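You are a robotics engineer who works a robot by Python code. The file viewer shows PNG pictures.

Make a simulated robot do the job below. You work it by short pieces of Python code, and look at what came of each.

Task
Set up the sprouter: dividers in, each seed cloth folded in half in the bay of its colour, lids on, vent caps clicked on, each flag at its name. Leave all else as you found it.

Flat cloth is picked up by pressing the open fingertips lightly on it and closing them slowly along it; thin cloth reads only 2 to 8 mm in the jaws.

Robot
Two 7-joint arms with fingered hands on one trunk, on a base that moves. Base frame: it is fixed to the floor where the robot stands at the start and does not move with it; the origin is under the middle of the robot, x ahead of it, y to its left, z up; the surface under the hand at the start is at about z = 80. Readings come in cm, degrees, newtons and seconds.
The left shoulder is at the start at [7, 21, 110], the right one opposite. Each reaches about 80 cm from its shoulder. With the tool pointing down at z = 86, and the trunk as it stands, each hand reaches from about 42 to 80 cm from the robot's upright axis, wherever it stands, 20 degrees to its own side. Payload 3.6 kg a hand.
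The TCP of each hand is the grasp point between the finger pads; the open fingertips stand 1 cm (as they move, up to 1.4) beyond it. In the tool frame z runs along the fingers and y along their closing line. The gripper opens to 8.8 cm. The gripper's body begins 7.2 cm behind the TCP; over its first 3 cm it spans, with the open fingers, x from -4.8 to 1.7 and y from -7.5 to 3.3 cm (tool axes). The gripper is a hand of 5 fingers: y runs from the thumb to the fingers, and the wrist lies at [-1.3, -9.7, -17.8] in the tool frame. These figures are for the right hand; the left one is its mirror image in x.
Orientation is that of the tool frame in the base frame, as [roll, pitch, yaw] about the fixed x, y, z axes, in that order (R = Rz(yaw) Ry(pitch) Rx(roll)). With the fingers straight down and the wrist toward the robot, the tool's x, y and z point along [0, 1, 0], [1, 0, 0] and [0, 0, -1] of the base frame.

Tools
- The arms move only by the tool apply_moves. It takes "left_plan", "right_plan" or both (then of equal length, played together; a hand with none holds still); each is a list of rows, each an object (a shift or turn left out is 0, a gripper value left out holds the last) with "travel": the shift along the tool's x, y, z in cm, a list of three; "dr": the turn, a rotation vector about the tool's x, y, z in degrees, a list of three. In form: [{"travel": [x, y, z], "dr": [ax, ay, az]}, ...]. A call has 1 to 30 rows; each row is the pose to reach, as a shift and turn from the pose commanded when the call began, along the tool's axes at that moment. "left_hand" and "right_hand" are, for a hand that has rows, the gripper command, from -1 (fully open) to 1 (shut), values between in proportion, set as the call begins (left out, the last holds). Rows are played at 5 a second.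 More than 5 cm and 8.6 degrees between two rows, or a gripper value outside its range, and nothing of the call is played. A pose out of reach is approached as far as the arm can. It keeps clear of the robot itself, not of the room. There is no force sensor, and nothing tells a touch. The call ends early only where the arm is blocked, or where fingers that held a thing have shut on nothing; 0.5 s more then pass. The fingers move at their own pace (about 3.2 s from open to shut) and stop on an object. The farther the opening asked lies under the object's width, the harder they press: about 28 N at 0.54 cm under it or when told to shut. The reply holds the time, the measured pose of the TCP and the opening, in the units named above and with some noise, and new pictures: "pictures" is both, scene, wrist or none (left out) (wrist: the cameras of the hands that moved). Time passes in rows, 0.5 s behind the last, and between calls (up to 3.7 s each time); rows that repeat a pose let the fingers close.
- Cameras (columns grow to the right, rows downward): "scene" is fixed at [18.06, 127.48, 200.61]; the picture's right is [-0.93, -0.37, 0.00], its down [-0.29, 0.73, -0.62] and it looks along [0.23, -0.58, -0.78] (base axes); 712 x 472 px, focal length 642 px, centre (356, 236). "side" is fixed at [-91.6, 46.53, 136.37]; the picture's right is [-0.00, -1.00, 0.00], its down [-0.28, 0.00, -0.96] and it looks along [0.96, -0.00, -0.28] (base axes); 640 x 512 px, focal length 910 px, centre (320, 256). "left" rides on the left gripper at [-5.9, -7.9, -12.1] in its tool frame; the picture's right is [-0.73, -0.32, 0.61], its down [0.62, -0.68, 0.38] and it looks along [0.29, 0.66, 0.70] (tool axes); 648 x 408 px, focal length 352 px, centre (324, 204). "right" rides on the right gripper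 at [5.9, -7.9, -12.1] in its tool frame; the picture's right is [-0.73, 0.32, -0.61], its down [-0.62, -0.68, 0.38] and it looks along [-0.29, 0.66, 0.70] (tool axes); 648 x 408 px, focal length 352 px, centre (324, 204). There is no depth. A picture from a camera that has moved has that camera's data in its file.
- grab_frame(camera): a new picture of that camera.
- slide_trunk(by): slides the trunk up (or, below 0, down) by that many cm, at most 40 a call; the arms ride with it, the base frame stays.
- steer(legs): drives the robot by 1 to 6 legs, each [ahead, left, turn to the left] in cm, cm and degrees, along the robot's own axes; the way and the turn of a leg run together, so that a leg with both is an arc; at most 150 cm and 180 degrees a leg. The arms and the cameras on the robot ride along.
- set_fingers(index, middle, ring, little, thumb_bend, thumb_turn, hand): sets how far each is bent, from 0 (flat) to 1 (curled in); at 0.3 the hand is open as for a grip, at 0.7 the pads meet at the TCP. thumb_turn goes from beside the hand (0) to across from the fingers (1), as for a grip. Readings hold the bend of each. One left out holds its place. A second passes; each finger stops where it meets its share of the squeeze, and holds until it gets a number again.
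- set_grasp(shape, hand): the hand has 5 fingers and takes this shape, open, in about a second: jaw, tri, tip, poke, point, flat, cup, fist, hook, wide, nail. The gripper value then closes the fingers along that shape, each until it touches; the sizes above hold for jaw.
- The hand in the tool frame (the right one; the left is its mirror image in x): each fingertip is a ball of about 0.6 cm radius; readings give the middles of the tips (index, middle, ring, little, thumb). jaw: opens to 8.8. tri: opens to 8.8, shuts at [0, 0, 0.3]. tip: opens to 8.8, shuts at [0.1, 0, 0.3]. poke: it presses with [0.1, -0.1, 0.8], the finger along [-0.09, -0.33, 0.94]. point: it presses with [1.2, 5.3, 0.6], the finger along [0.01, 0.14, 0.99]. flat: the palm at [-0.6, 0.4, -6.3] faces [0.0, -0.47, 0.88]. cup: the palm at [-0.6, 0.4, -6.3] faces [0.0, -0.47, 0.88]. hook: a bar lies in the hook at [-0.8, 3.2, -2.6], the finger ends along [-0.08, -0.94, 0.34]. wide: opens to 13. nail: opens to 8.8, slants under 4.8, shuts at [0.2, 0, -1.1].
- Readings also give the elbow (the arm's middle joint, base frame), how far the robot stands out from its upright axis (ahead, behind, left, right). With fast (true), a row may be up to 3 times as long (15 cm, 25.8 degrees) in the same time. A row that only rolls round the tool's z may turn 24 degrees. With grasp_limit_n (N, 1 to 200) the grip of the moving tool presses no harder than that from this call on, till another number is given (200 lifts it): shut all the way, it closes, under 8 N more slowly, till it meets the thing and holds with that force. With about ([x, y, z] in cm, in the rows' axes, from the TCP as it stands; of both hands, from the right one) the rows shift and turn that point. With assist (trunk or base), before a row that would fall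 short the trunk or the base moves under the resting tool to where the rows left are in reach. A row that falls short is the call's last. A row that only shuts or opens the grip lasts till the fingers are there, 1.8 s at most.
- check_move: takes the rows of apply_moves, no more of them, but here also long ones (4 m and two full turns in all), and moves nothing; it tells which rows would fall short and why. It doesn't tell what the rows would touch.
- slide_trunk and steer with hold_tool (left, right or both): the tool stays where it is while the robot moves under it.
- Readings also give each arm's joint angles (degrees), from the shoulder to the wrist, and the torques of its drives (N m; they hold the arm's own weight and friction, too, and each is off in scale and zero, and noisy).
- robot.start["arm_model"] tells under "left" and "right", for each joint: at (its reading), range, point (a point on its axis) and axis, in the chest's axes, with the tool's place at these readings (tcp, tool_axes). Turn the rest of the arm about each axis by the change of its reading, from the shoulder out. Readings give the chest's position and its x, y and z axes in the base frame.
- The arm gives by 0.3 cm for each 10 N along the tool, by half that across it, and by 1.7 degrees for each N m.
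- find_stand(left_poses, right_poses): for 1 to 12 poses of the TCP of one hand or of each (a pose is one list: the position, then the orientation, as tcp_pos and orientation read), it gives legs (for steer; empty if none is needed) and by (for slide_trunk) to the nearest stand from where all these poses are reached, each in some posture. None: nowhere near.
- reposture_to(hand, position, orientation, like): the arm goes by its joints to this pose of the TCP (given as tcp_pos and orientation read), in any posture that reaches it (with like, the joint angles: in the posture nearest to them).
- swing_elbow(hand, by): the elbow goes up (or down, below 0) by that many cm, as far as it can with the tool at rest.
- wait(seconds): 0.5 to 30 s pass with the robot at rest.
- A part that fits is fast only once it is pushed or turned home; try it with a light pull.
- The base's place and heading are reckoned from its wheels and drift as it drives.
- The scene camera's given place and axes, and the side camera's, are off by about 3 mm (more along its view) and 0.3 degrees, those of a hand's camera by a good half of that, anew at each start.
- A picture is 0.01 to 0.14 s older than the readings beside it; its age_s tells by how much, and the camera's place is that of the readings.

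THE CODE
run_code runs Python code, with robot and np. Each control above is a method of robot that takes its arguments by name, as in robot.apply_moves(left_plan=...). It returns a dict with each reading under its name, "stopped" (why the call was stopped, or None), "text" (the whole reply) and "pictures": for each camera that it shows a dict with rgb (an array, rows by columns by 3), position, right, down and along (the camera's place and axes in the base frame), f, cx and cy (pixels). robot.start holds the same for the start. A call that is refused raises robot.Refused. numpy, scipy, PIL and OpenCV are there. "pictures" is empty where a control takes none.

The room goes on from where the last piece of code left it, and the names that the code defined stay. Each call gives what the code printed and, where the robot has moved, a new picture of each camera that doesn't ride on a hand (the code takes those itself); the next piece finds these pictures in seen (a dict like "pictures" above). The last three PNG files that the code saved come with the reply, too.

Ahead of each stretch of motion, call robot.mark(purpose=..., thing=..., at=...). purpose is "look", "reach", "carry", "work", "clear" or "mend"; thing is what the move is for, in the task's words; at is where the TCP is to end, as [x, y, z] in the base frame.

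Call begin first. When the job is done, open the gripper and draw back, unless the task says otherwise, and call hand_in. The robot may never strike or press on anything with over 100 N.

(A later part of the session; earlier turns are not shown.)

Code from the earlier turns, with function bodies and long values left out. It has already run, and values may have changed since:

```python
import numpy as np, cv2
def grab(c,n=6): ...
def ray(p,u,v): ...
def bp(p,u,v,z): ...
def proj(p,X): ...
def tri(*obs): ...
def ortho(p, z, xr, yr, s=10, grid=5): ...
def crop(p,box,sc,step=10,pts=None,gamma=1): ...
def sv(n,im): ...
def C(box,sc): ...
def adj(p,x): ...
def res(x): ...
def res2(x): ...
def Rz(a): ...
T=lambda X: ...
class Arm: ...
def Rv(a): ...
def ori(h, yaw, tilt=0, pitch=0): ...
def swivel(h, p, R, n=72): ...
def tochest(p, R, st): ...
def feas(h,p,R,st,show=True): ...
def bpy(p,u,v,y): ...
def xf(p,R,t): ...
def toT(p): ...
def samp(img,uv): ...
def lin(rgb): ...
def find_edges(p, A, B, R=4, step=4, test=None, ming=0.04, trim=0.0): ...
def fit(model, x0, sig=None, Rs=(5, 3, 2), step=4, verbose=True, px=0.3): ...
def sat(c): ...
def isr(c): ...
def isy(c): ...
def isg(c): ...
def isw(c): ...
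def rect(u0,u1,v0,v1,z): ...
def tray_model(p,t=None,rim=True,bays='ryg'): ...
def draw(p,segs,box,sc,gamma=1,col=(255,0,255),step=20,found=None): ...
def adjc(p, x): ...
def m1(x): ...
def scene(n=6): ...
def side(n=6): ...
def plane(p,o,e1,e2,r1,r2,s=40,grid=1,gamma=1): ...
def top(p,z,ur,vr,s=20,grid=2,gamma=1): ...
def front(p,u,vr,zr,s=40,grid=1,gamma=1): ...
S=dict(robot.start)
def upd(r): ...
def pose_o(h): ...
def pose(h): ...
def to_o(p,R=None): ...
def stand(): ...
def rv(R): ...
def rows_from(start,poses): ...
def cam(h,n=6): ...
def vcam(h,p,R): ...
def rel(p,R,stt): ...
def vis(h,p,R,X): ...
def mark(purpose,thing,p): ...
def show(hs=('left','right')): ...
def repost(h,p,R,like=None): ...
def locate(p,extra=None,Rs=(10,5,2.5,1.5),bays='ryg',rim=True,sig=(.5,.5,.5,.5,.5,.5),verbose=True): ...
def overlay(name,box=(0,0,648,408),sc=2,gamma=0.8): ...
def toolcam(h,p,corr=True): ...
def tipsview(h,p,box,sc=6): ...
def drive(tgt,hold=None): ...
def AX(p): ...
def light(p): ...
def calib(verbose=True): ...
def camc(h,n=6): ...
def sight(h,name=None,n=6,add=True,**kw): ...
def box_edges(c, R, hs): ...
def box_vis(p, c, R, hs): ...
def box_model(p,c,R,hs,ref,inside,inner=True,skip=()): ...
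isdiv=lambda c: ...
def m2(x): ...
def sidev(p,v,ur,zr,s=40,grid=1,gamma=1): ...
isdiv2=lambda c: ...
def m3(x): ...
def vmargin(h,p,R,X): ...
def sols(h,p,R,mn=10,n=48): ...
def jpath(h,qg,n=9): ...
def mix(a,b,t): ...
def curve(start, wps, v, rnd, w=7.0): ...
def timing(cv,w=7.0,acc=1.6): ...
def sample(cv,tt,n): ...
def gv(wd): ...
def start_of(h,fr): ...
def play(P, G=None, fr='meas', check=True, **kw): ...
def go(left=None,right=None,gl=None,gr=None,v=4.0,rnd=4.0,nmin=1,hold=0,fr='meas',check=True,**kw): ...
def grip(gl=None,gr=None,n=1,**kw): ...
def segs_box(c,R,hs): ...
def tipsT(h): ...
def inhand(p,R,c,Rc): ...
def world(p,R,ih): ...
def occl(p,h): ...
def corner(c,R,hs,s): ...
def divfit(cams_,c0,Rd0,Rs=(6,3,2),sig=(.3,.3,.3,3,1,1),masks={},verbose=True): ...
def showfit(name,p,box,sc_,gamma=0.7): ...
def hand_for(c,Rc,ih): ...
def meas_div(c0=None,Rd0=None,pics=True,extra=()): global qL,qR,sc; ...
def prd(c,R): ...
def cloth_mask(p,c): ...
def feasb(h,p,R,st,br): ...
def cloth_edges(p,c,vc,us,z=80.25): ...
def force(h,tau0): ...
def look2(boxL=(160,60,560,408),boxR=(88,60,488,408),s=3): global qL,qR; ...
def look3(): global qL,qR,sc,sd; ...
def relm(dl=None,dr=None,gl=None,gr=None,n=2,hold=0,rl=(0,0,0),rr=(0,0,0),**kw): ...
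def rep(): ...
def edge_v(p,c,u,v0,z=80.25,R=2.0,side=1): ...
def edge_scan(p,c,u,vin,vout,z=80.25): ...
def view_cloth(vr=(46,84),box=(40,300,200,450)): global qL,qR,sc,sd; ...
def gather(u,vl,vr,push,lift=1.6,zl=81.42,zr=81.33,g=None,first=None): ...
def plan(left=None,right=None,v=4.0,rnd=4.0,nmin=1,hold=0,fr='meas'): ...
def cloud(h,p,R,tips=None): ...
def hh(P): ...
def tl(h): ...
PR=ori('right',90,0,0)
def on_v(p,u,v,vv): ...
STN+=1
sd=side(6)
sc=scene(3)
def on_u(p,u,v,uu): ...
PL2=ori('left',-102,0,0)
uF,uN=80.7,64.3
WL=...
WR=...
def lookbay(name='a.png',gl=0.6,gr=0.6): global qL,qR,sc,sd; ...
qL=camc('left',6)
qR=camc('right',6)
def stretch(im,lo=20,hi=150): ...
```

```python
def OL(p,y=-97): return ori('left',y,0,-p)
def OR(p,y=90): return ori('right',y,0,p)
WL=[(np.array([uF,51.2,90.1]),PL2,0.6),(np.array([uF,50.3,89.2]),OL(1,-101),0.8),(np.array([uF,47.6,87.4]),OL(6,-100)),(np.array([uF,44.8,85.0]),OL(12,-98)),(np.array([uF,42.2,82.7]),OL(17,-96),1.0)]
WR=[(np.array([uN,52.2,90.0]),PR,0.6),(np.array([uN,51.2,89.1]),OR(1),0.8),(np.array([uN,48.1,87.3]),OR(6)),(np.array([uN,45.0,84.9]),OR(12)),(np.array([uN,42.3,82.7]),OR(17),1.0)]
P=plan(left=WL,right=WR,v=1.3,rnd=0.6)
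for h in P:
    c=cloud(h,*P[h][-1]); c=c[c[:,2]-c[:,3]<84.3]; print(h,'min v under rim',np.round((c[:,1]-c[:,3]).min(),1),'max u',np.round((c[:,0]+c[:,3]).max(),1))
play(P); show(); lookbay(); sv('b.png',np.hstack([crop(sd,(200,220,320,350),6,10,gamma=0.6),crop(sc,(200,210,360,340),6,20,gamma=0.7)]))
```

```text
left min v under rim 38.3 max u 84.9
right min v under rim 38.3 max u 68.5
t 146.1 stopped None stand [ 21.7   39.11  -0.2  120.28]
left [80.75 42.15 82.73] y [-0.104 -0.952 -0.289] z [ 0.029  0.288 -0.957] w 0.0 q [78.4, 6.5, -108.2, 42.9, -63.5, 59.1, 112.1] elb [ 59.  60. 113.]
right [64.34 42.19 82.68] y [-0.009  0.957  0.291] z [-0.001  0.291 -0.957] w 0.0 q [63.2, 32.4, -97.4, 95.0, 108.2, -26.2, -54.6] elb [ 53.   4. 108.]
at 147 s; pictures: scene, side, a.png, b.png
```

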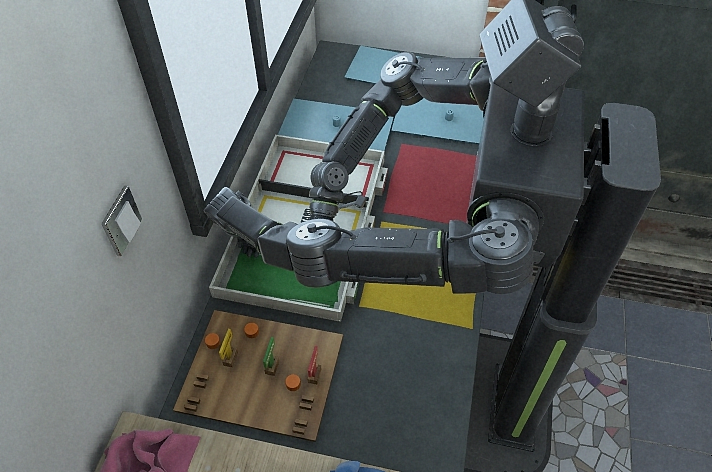

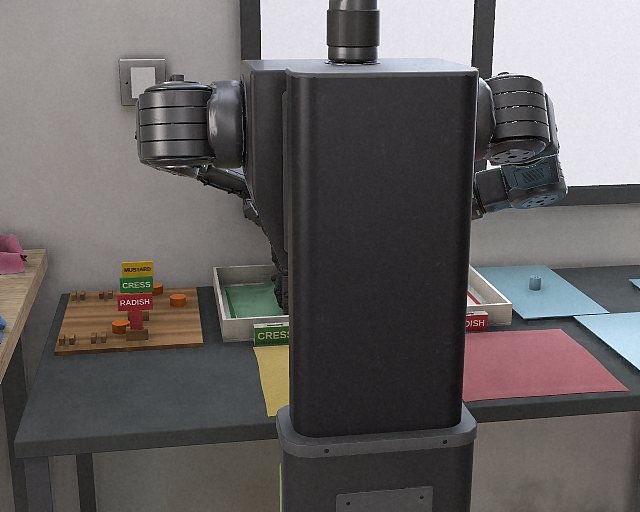

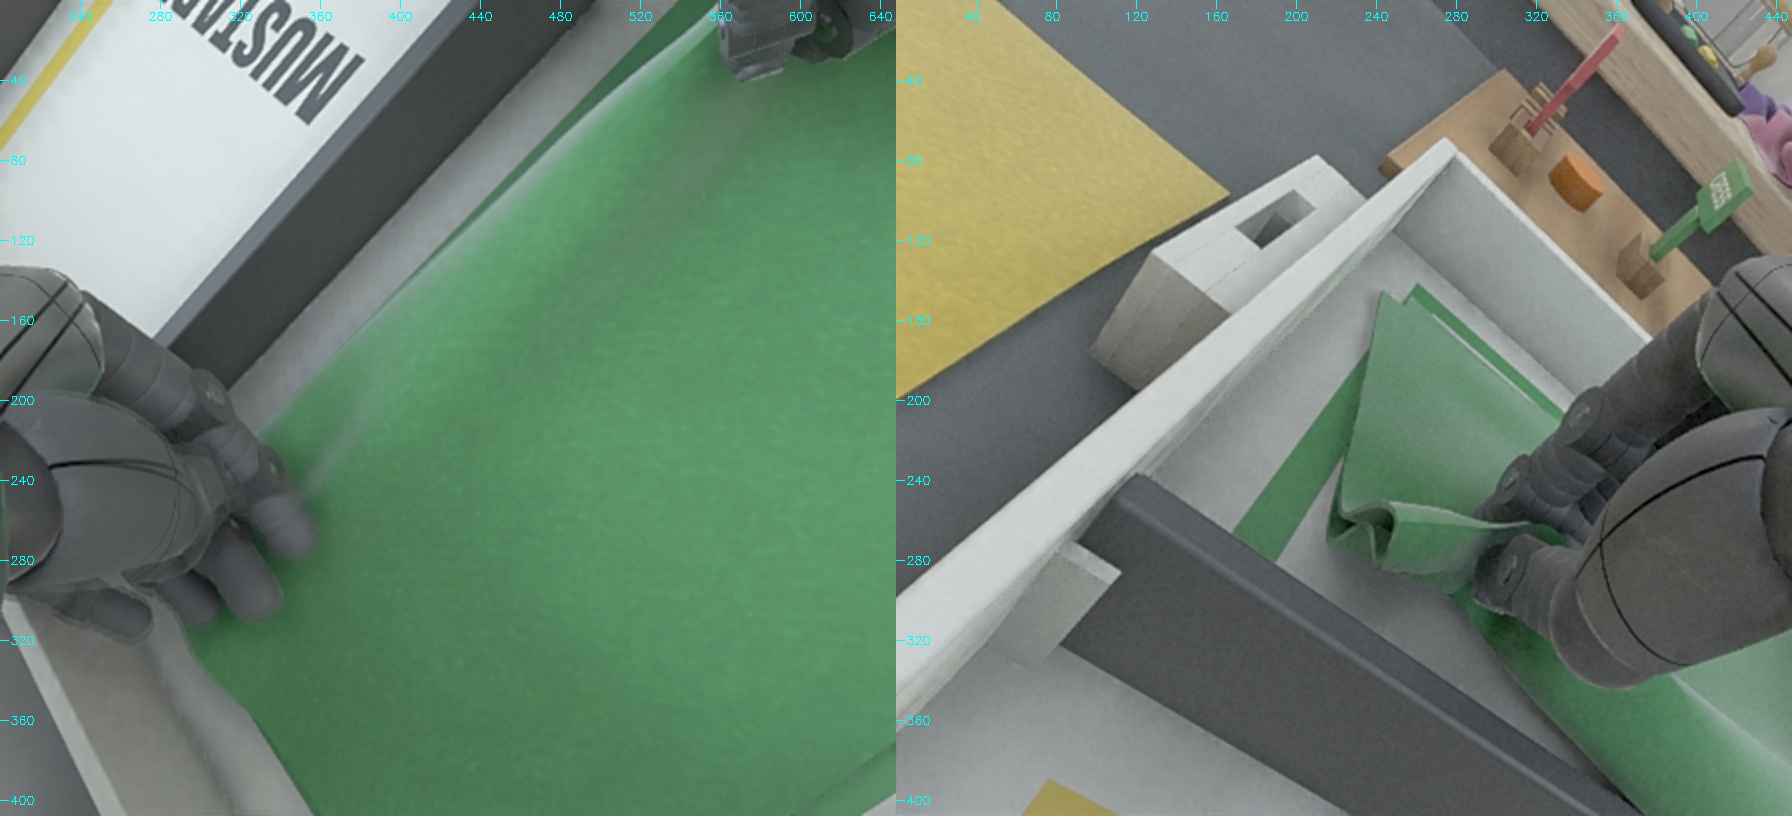

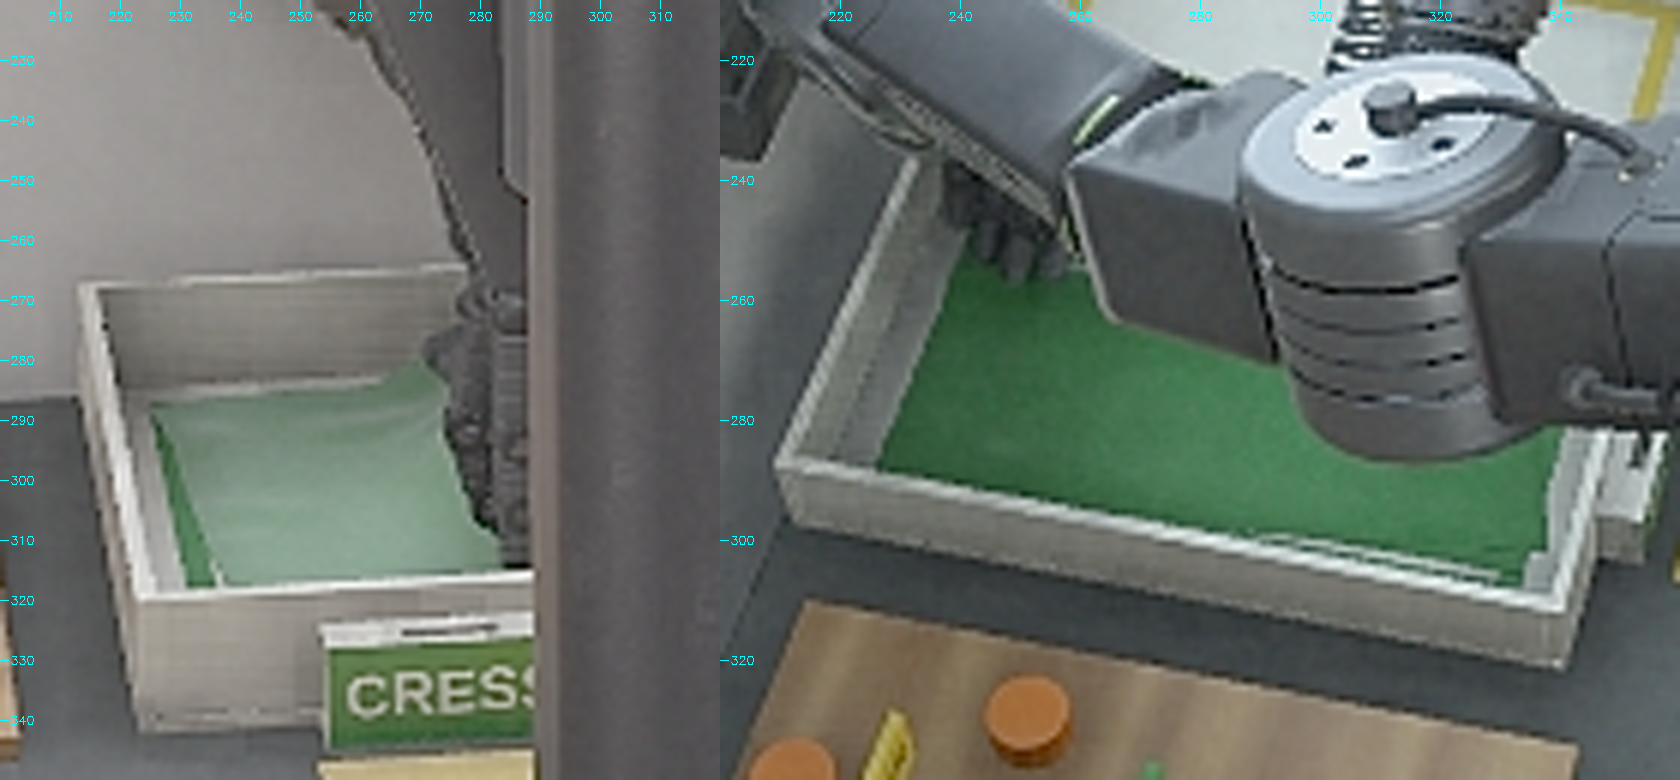

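```python
tl('left'); tl('right'); print(S['left_bend'],S['right_bend']); rep()
qL=camc('left',1); q2=camc('left',1); qR=camc('right',4)
sv('a.png',np.hstack([crop(qL,(180,150,400,360),4,20,gamma=0.6),crop(q2,(180,150,400,360),4,20,gamma=0.6)]))
sv('b.png',crop(qR,(190,130,370,330),5,20,gamma=0.7))
print(np.round([bp(qR,*uv,80.9) for uv in [(243,145),(252,152),(217,270),(238,285),(280,297)]],1).tolist())
```

```text
left 0.0 [[-0.53, -0.23, -0.12], [0.7, -0.85, -0.11], [2.38, -0.06, -0.03], [0.13, 2.28, -0.93]]
right 0.0 [[0.47, 0.09, 0.35], [-0.88, -0.09, 0.22], [-2.27, -0.26, 0.04], [0.0, -0.69, 0.1]]
[0.74, 0.75, 0.72, 0.72, 0.7, 1.0] [0.7, 0.72, 0.72, 0.72, 0.66, 1.0]
t 146.1
left [80.75 42.15 82.73] w 0.0 F [-1.3 -0.4 -1.2] tips [[80.25, 42.39, 82.92], [81.53, 42.85, 83.08], [80.62, 39.69, 82.97]]
right [64.34 42.19 82.68] w 0.0 F [2.6 2.6 0.3] tips [[63.87, 42.37, 82.37], [65.22, 42.18, 82.45], [64.35, 41.56, 82.38]]
[[58.9, 49.4, 80.9], [59.5, 49.5, 80.9], [61.1, 40.9, 80.9], [62.2, 40.9, 80.9], [64.1, 41.7, 80.9]]
at 148 s; pictures: a.png, b.png
```

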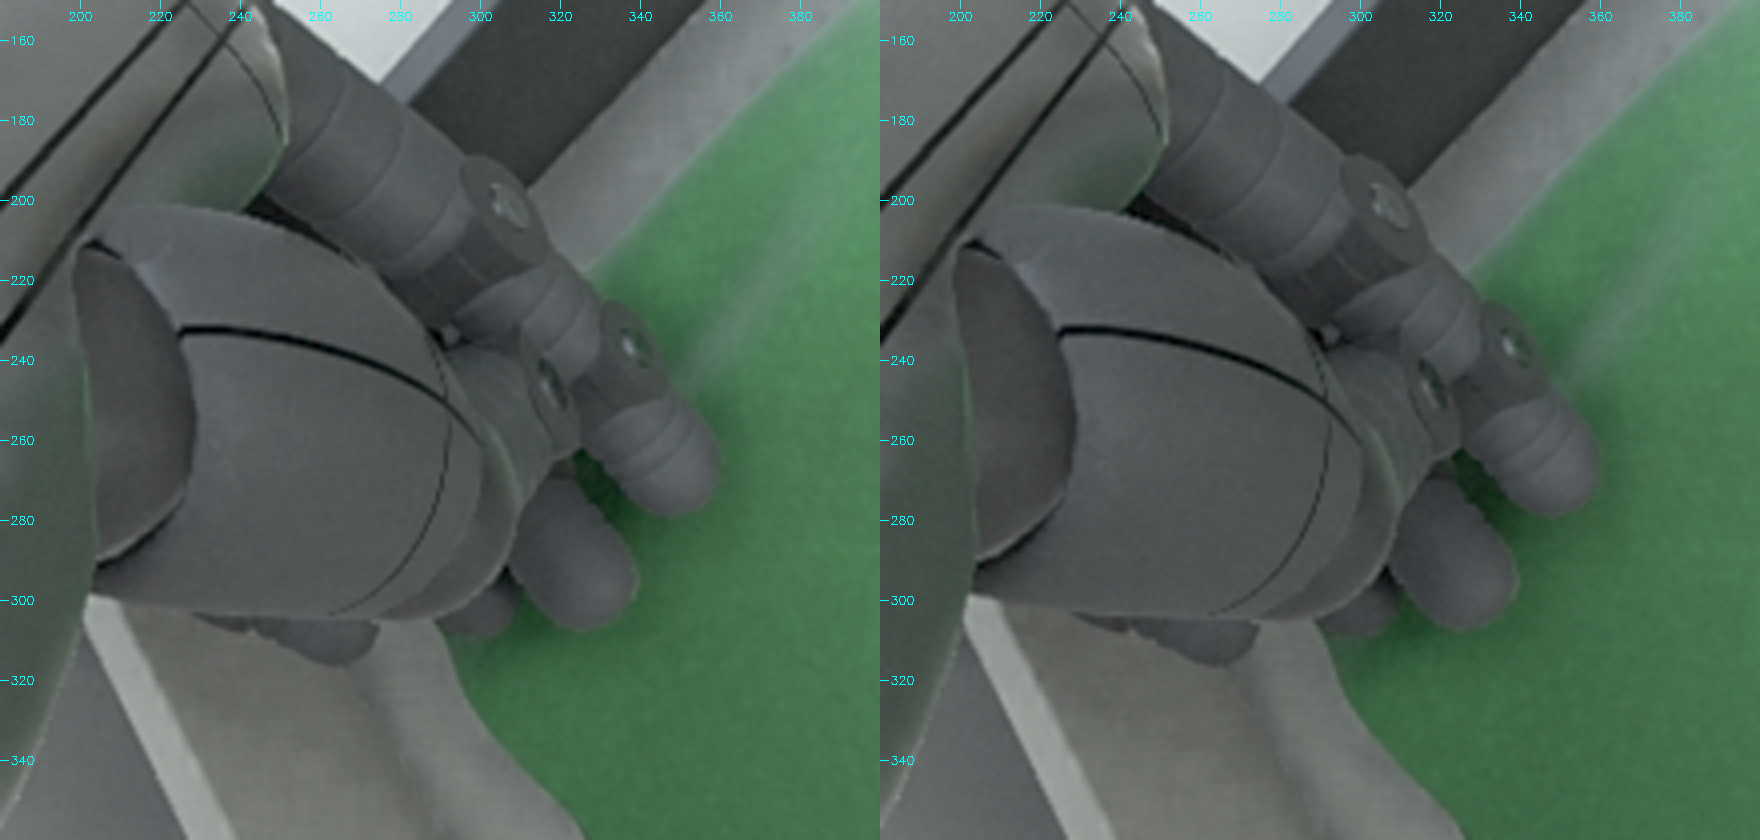

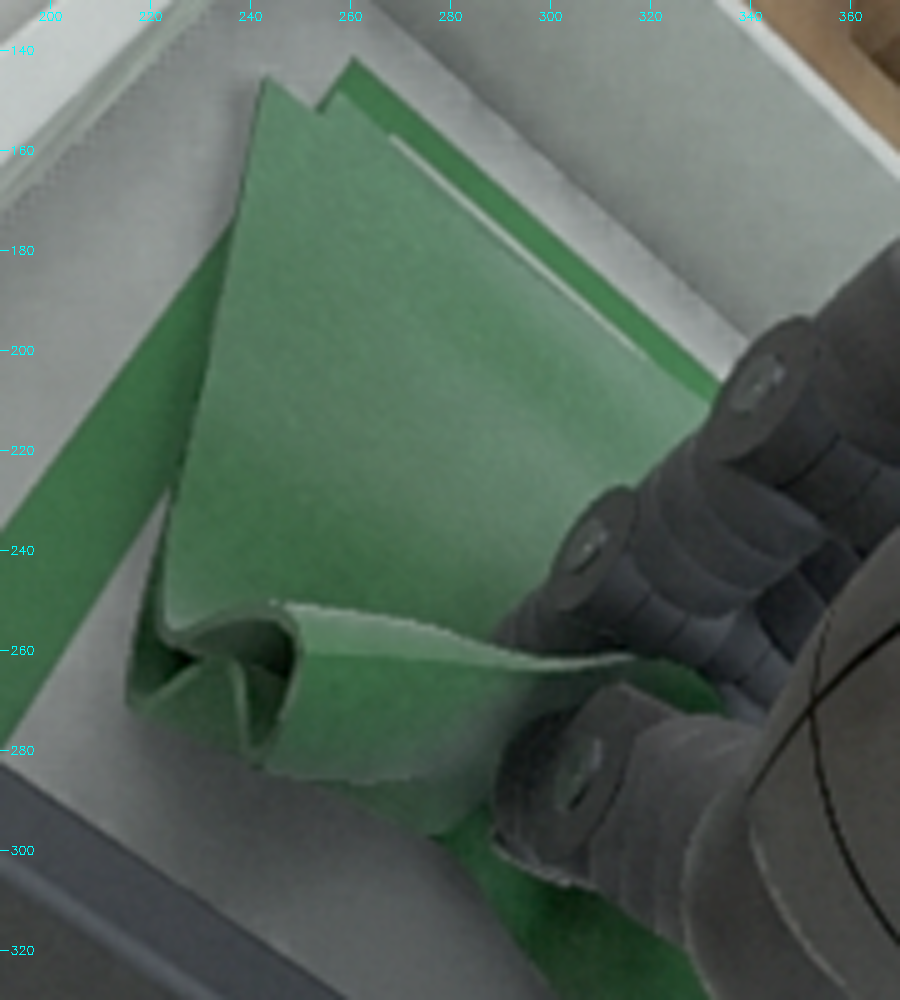

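```python
mark('clear','green seed cloth',(64.3,42.5,88))
pl_,Rl_=pose('left'); pr_,Rr_=pose('right')
P=plan(left=[(pl_+[0,0.3,2.0],OL(14,-95),0.7),(np.array([80.0,43.5,90.]),OL(0,-90))],right=[(pr_+[0,0.0,0.25],OR(12),0.07),(pr_+[0,0.2,2.5],OR(7),1.0),(np.array([64.3,43.,90.]),OR(0))],v=2.2,rnd=0.2)
print(len(P['left']),[np.round(p[0][2],1) for p in P['right']])
play(P,{'left':gv(4.4),'right':gv(2.2)}); show(); tl('left'); tl('right'); lookbay()
sv('b.png',top(sc,81,(56,88),(34,56),28,2,0.7))
```

```text
8 [np.float64(82.7), np.float64(82.8), np.float64(83.3), np.float64(84.2), np.float64(85.1), np.float64(86.8), np.float64(88.8), np.float64(90.0)]
t 150.9 stopped None stand [ 21.7   39.11  -0.2  120.28]
left [79.95 43.58 90.07] y [ 0.003 -1.    -0.   ] z [ 0.003  0.    -1.   ] w 4.43 q [82.1, 24.1, -100.1, 64.1, -56.8, 53.4, 115.7] elb [ 58.  70. 116.]
right [64.31 43.06 89.96] y [0.002 1.    0.005] z [ 0.001  0.005 -1.   ] w 2.3 q [88.2, 25.0, -110.6, 103.4, 94.0, -33.3, -17.5] elb [ 57.   7. 118.]
left 4.43 [[-0.6, 2.81, 0.24], [0.95, 2.71, 0.25], [2.41, 2.84, -0.08], [-0.02, -2.92, 0.24]]
right 2.3 [[0.5, 1.69, 0.34], [-0.86, 1.71, 0.31], [-2.28, 1.76, 0.01], [0.01, -1.72, 0.33]]
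at 151 s; pictures: scene, side, a.png, b.png
```

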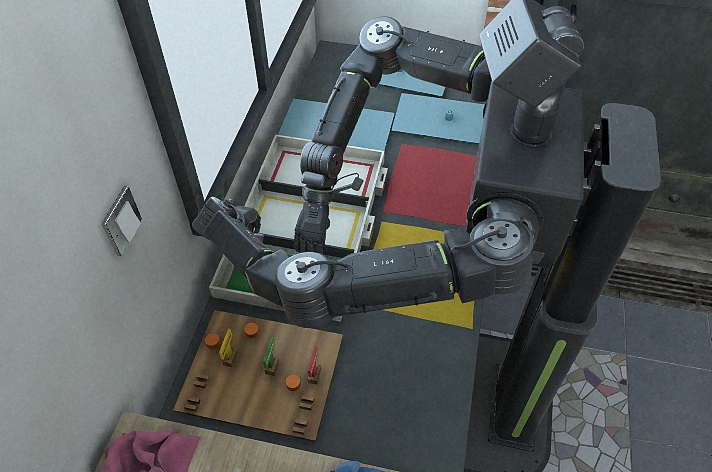

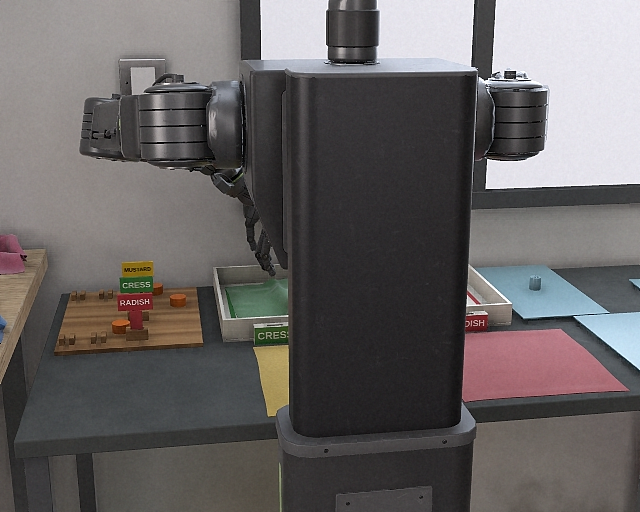

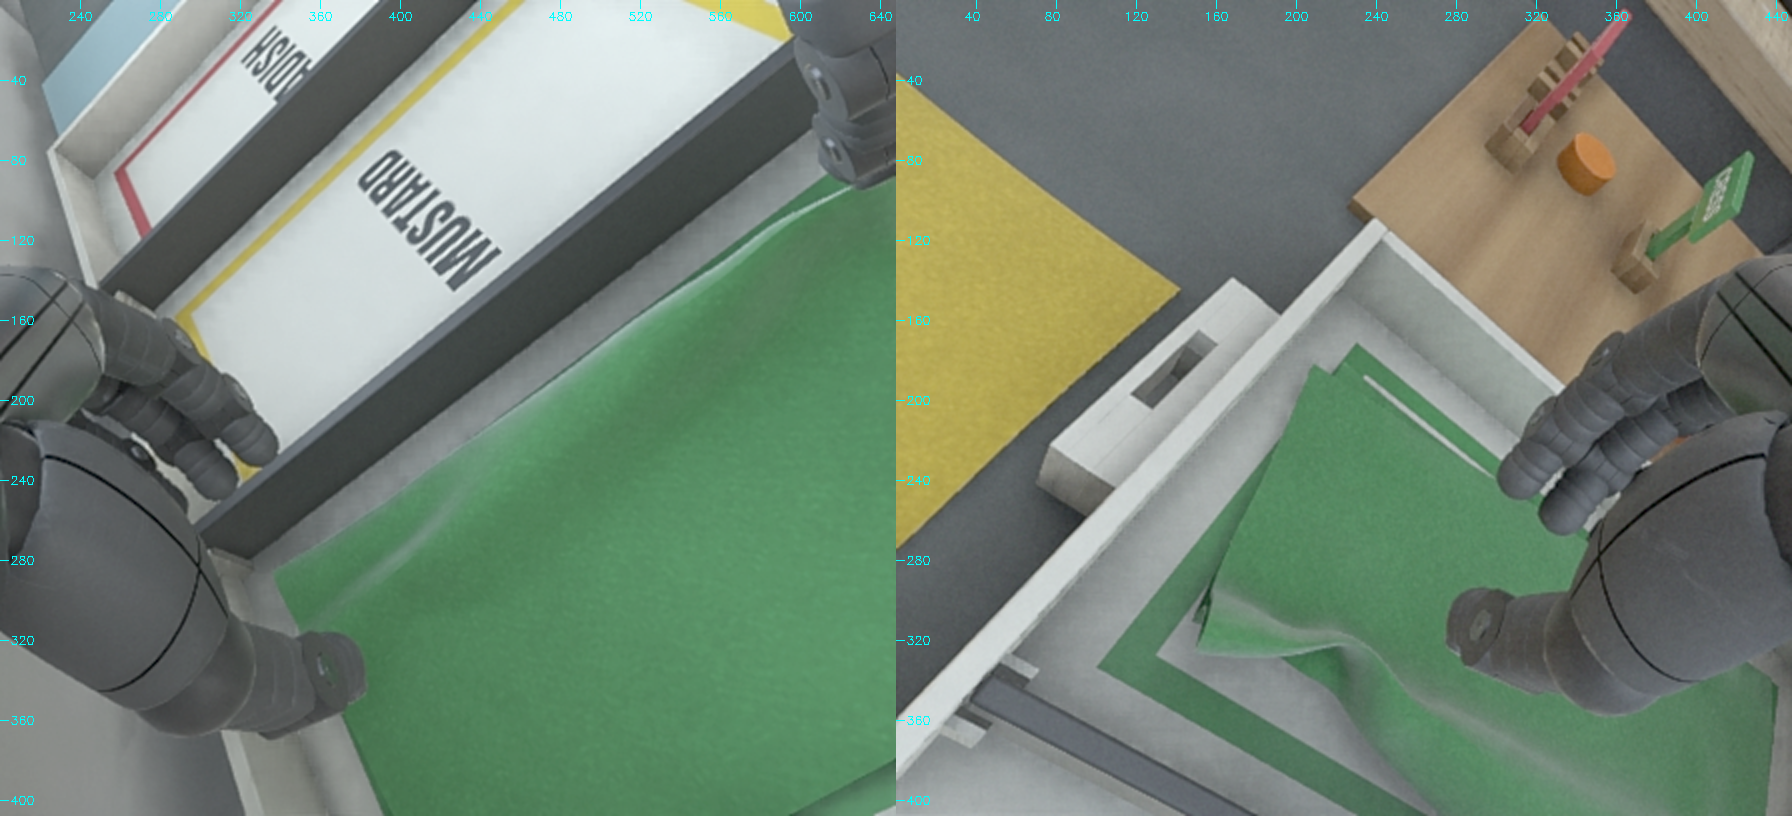

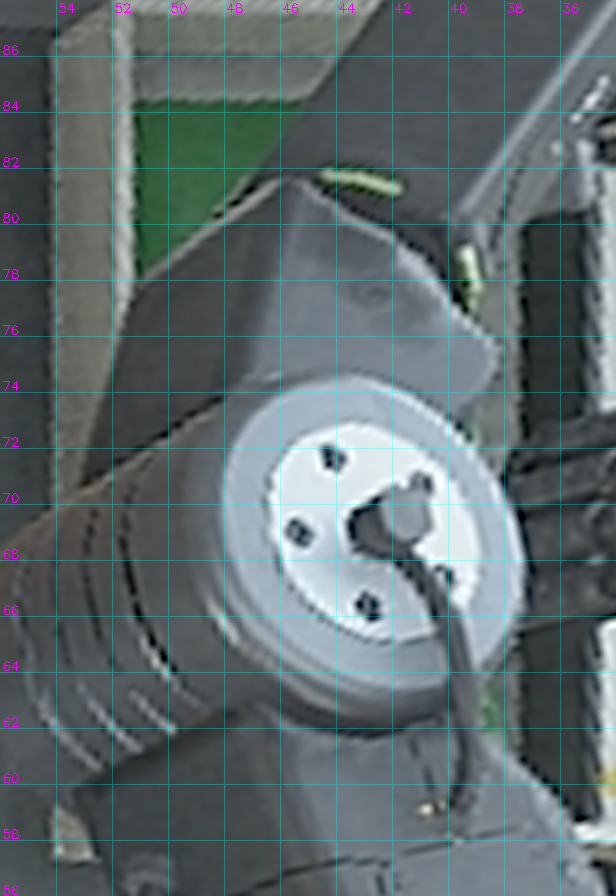

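```python
qL=camc('left',5); qR=camc('right',5)
sv('a.png',np.hstack([top(qL,80.9,(56,88),(34,56),28,2,0.7),top(qR,80.9,(56,88),(34,56),28,2,0.7)]))
sv('b.png',stretch(crop(qR,(130,160,300,400),4.2,20),40,170))
sv('c.png',crop(sd,(205,250,295,330),10,10,gamma=0.7))
```

```text
at 151 s; pictures: a.png, b.png, c.png
```

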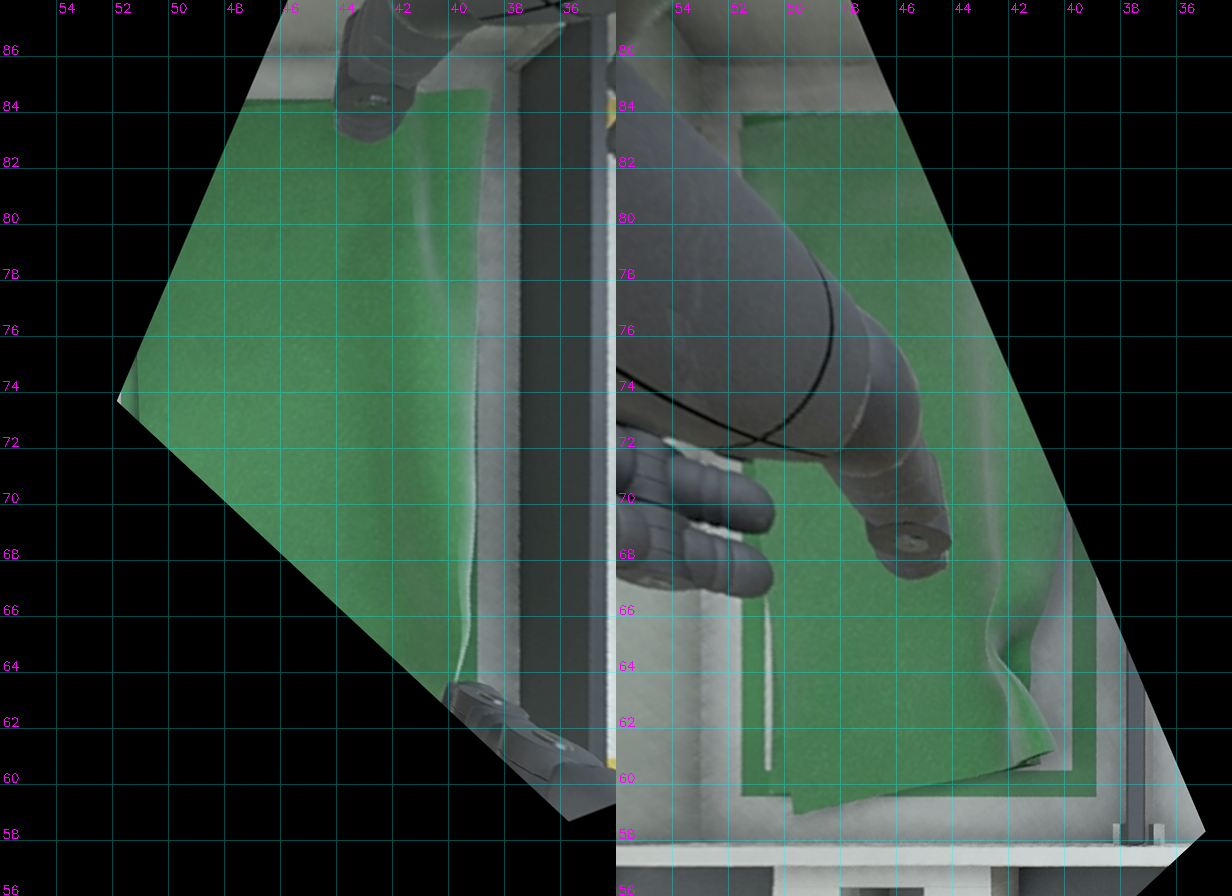

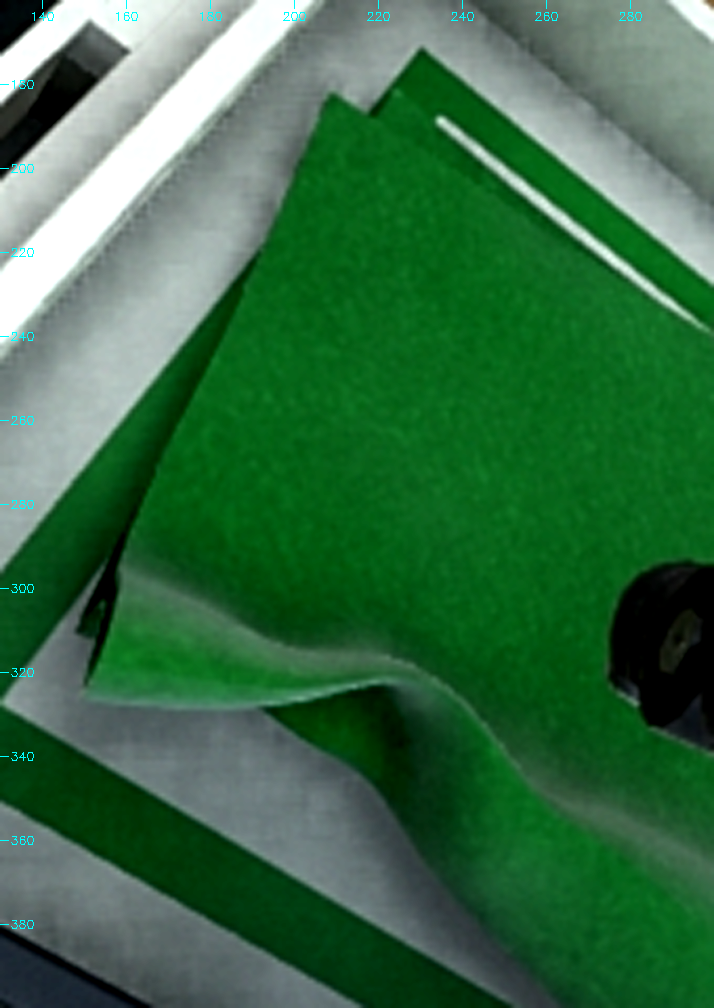

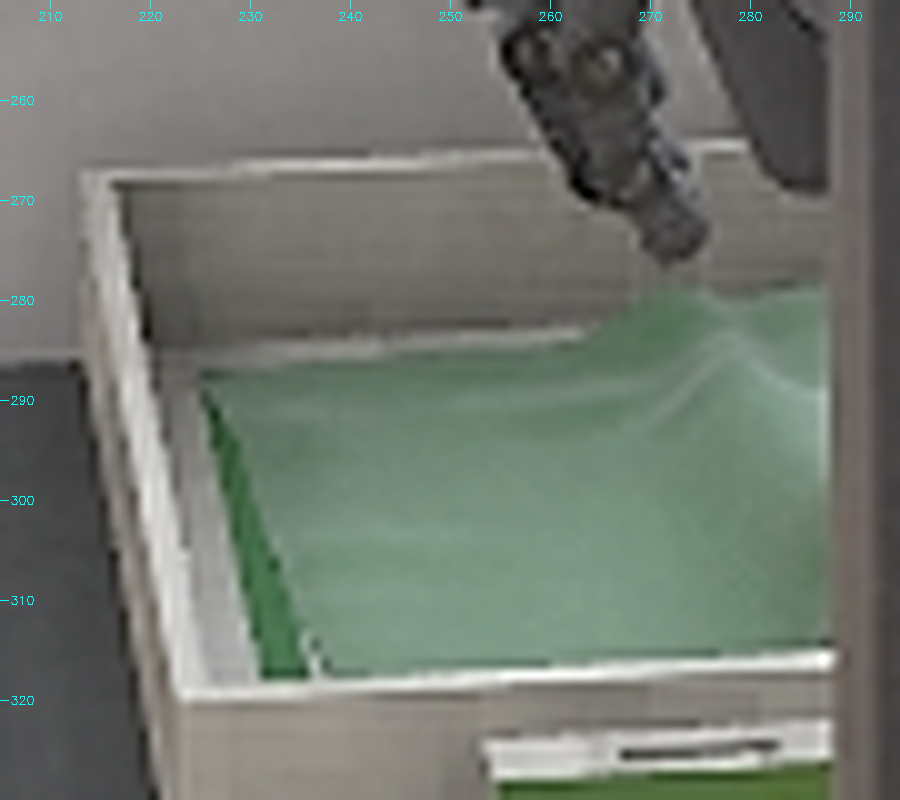

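```python
mark('work','green seed cloth',(63,34.7,82.1))
W=[(np.array([63.0,38.9,86.3]),OR(0),0.75),(np.array([63.0,38.8,82.25]),OR(0),1.2),(np.array([63.0,34.7,82.05]),OR(0),0.8),(np.array([63.2,35.0,86.]),OR(0),1.5),(np.array([63.5,38,90.]),OR(0),2)]
P=plan(right=W,v=2,rnd=0.6); print(len(P['right']),[np.round(p[0][1:],1).tolist() for p in P['right']])
play(P,{'right':-1}); show(('right',)); qL=camc('left',3); qR=camc('right',3)
sv('a.png',np.hstack([top(qL,80.9,(56,88),(34,56),28,2,0.7),top(qR,80.9,(56,88),(34,56),28,2,0.7)]))
sv('b.png',np.hstack([crop(qL,(300,40,648,408),2.3,20,gamma=0.7),crop(qR,(130,40,478,408),2.3,20,gamma=0.7)]))
```

```text
21 [[42.5, 89.5], [42.0, 89.0], [41.4, 88.5], [40.9, 88.0], [40.3, 87.6], [39.8, 87.1], [39.2, 86.6], [38.9, 85.7], [38.9, 84.5], [38.8, 83.3], [38.6, 82.3], [37.7, 82.2], [37.0, 82.2], [36.2, 82.1], [35.4, 82.1], [34.8, 82.7], [34.9, 84.2], [35.0, 85.7], [36.0, 87.3], [37.2, 88.9], [38.0, 90.0]]
t 155.7 stopped None stand [ 21.7   39.11  -0.2  120.25]
right [63.45 38.04 89.97] y [0.002 1.    0.004] z [-0.006  0.004 -1.   ] w 8.14 q [88.4, 34.2, -111.2, 109.2, 95.6, -34.1, -22.8] elb [ 55.   3. 118.]
at 156 s; pictures: scene, side, a.png, b.png
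```

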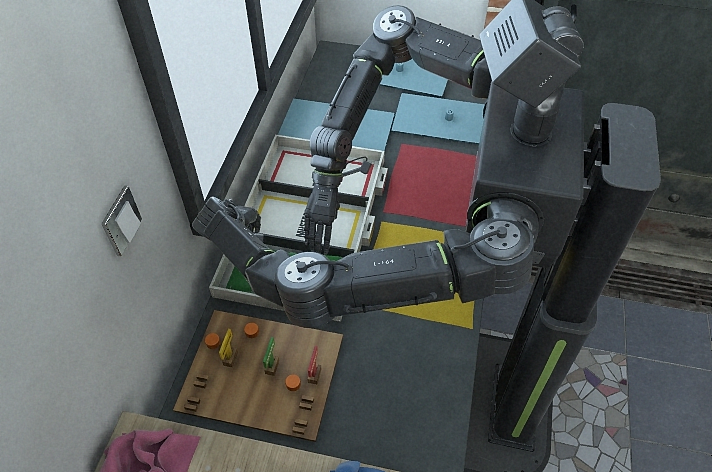

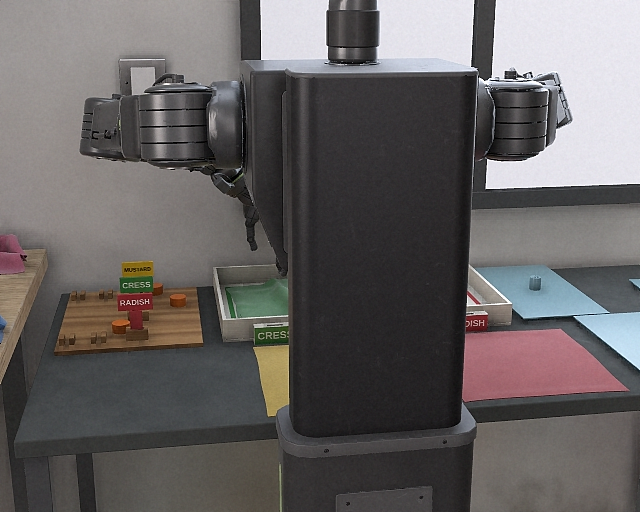

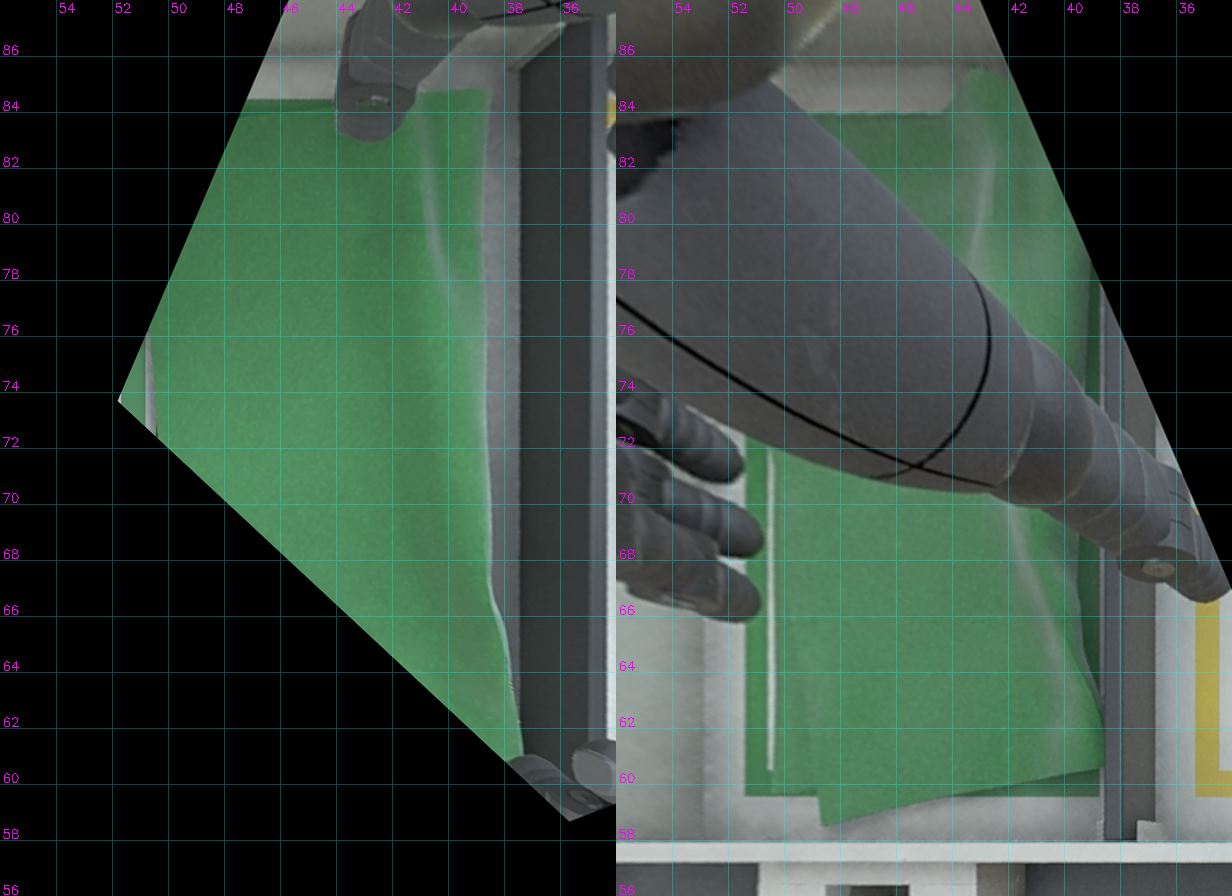

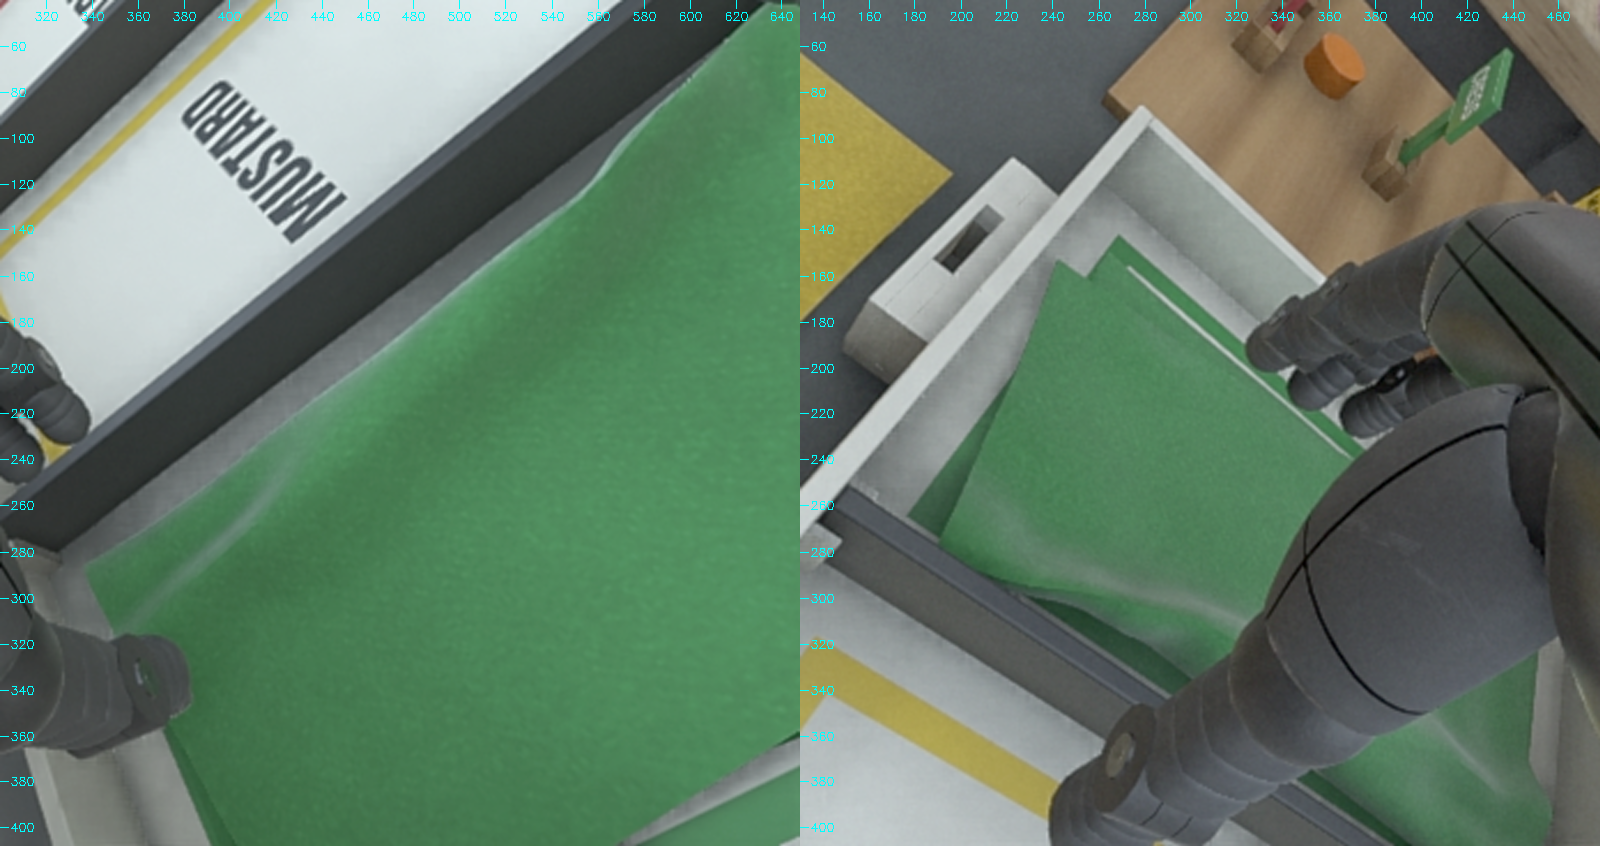

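```python
mark('reach','yellow seed cloth',(51,36.6,81.2))
upd(robot.set_grasp(shape='tip',hand='left')); upd(robot.set_grasp(shape='tip',hand='right'))
print(S['left_fingertips'],S['left_grip_width']); print(S['right_fingertips'],S['right_grip_width'])
drive((-6,28,0)); show(); STN+=1
qL=sight('left','a.png',add=False,Rs=(12,6,3,1.5),sig=(1,)*6); print(camc('left',1)['position'],qL['position'])
sc=scene(8); sv('b.png',top(sc,80.9,(26,88),(0,56),16,2,0.7))
qR=camc('right',2); sv('c.png',np.hstack([crop(camc('left',2),(0,0,648,408),1.4,40,gamma=0.7),crop(qR,(0,0,648,408),1.4,40,gamma=0.7)]))
```

```text
[[-0.08, 4.8, 0.28], [0.8, -0.32, -3.92], [2.06, -0.68, -4.59], [3.13, -0.67, -5.25], [-0.01, -5.04, 0.11]] 8.06
[[0.07, 4.94, 0.18], [-0.72, -0.32, -3.81], [-2.15, -0.68, -4.31], [-2.97, -0.77, -4.75], [-0.01, -4.96, 0.07]] 7.81
leg [-27.7 -11.2   0. ] None
t 160.9 stopped None stand [ -6.87  27.71  -0.4  120.25]
left [51.57 32.65 90.13] y [ 0.007 -1.    -0.   ] z [ 0.005  0.    -1.   ] w 8.06 q [82.1, 24.2, -100.1, 64.2, -56.8, 53.4, 115.7] elb [ 29.  59. 116.]
right [35.12 27.08 90.03] y [-0.002  1.     0.005] z [-0.004  0.005 -1.   ] w 7.81 q [88.4, 34.2, -111.2, 109.2, 95.6, -34.1, -22.8] elb [ 27.  -8. 118.]
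n 58 med px 0.06 x [-0.111  0.05  -0.022 -0.144 -0.026 -0.018] sd [0.198 0.414 0.205 0.642 0.309 0.203]
[ 45.64209373  40.43326098 102.24044387] [ 45.74662617  40.43842004 102.30231919]
at 164 s; pictures: scene, side, a.png, b.png, c.png
```

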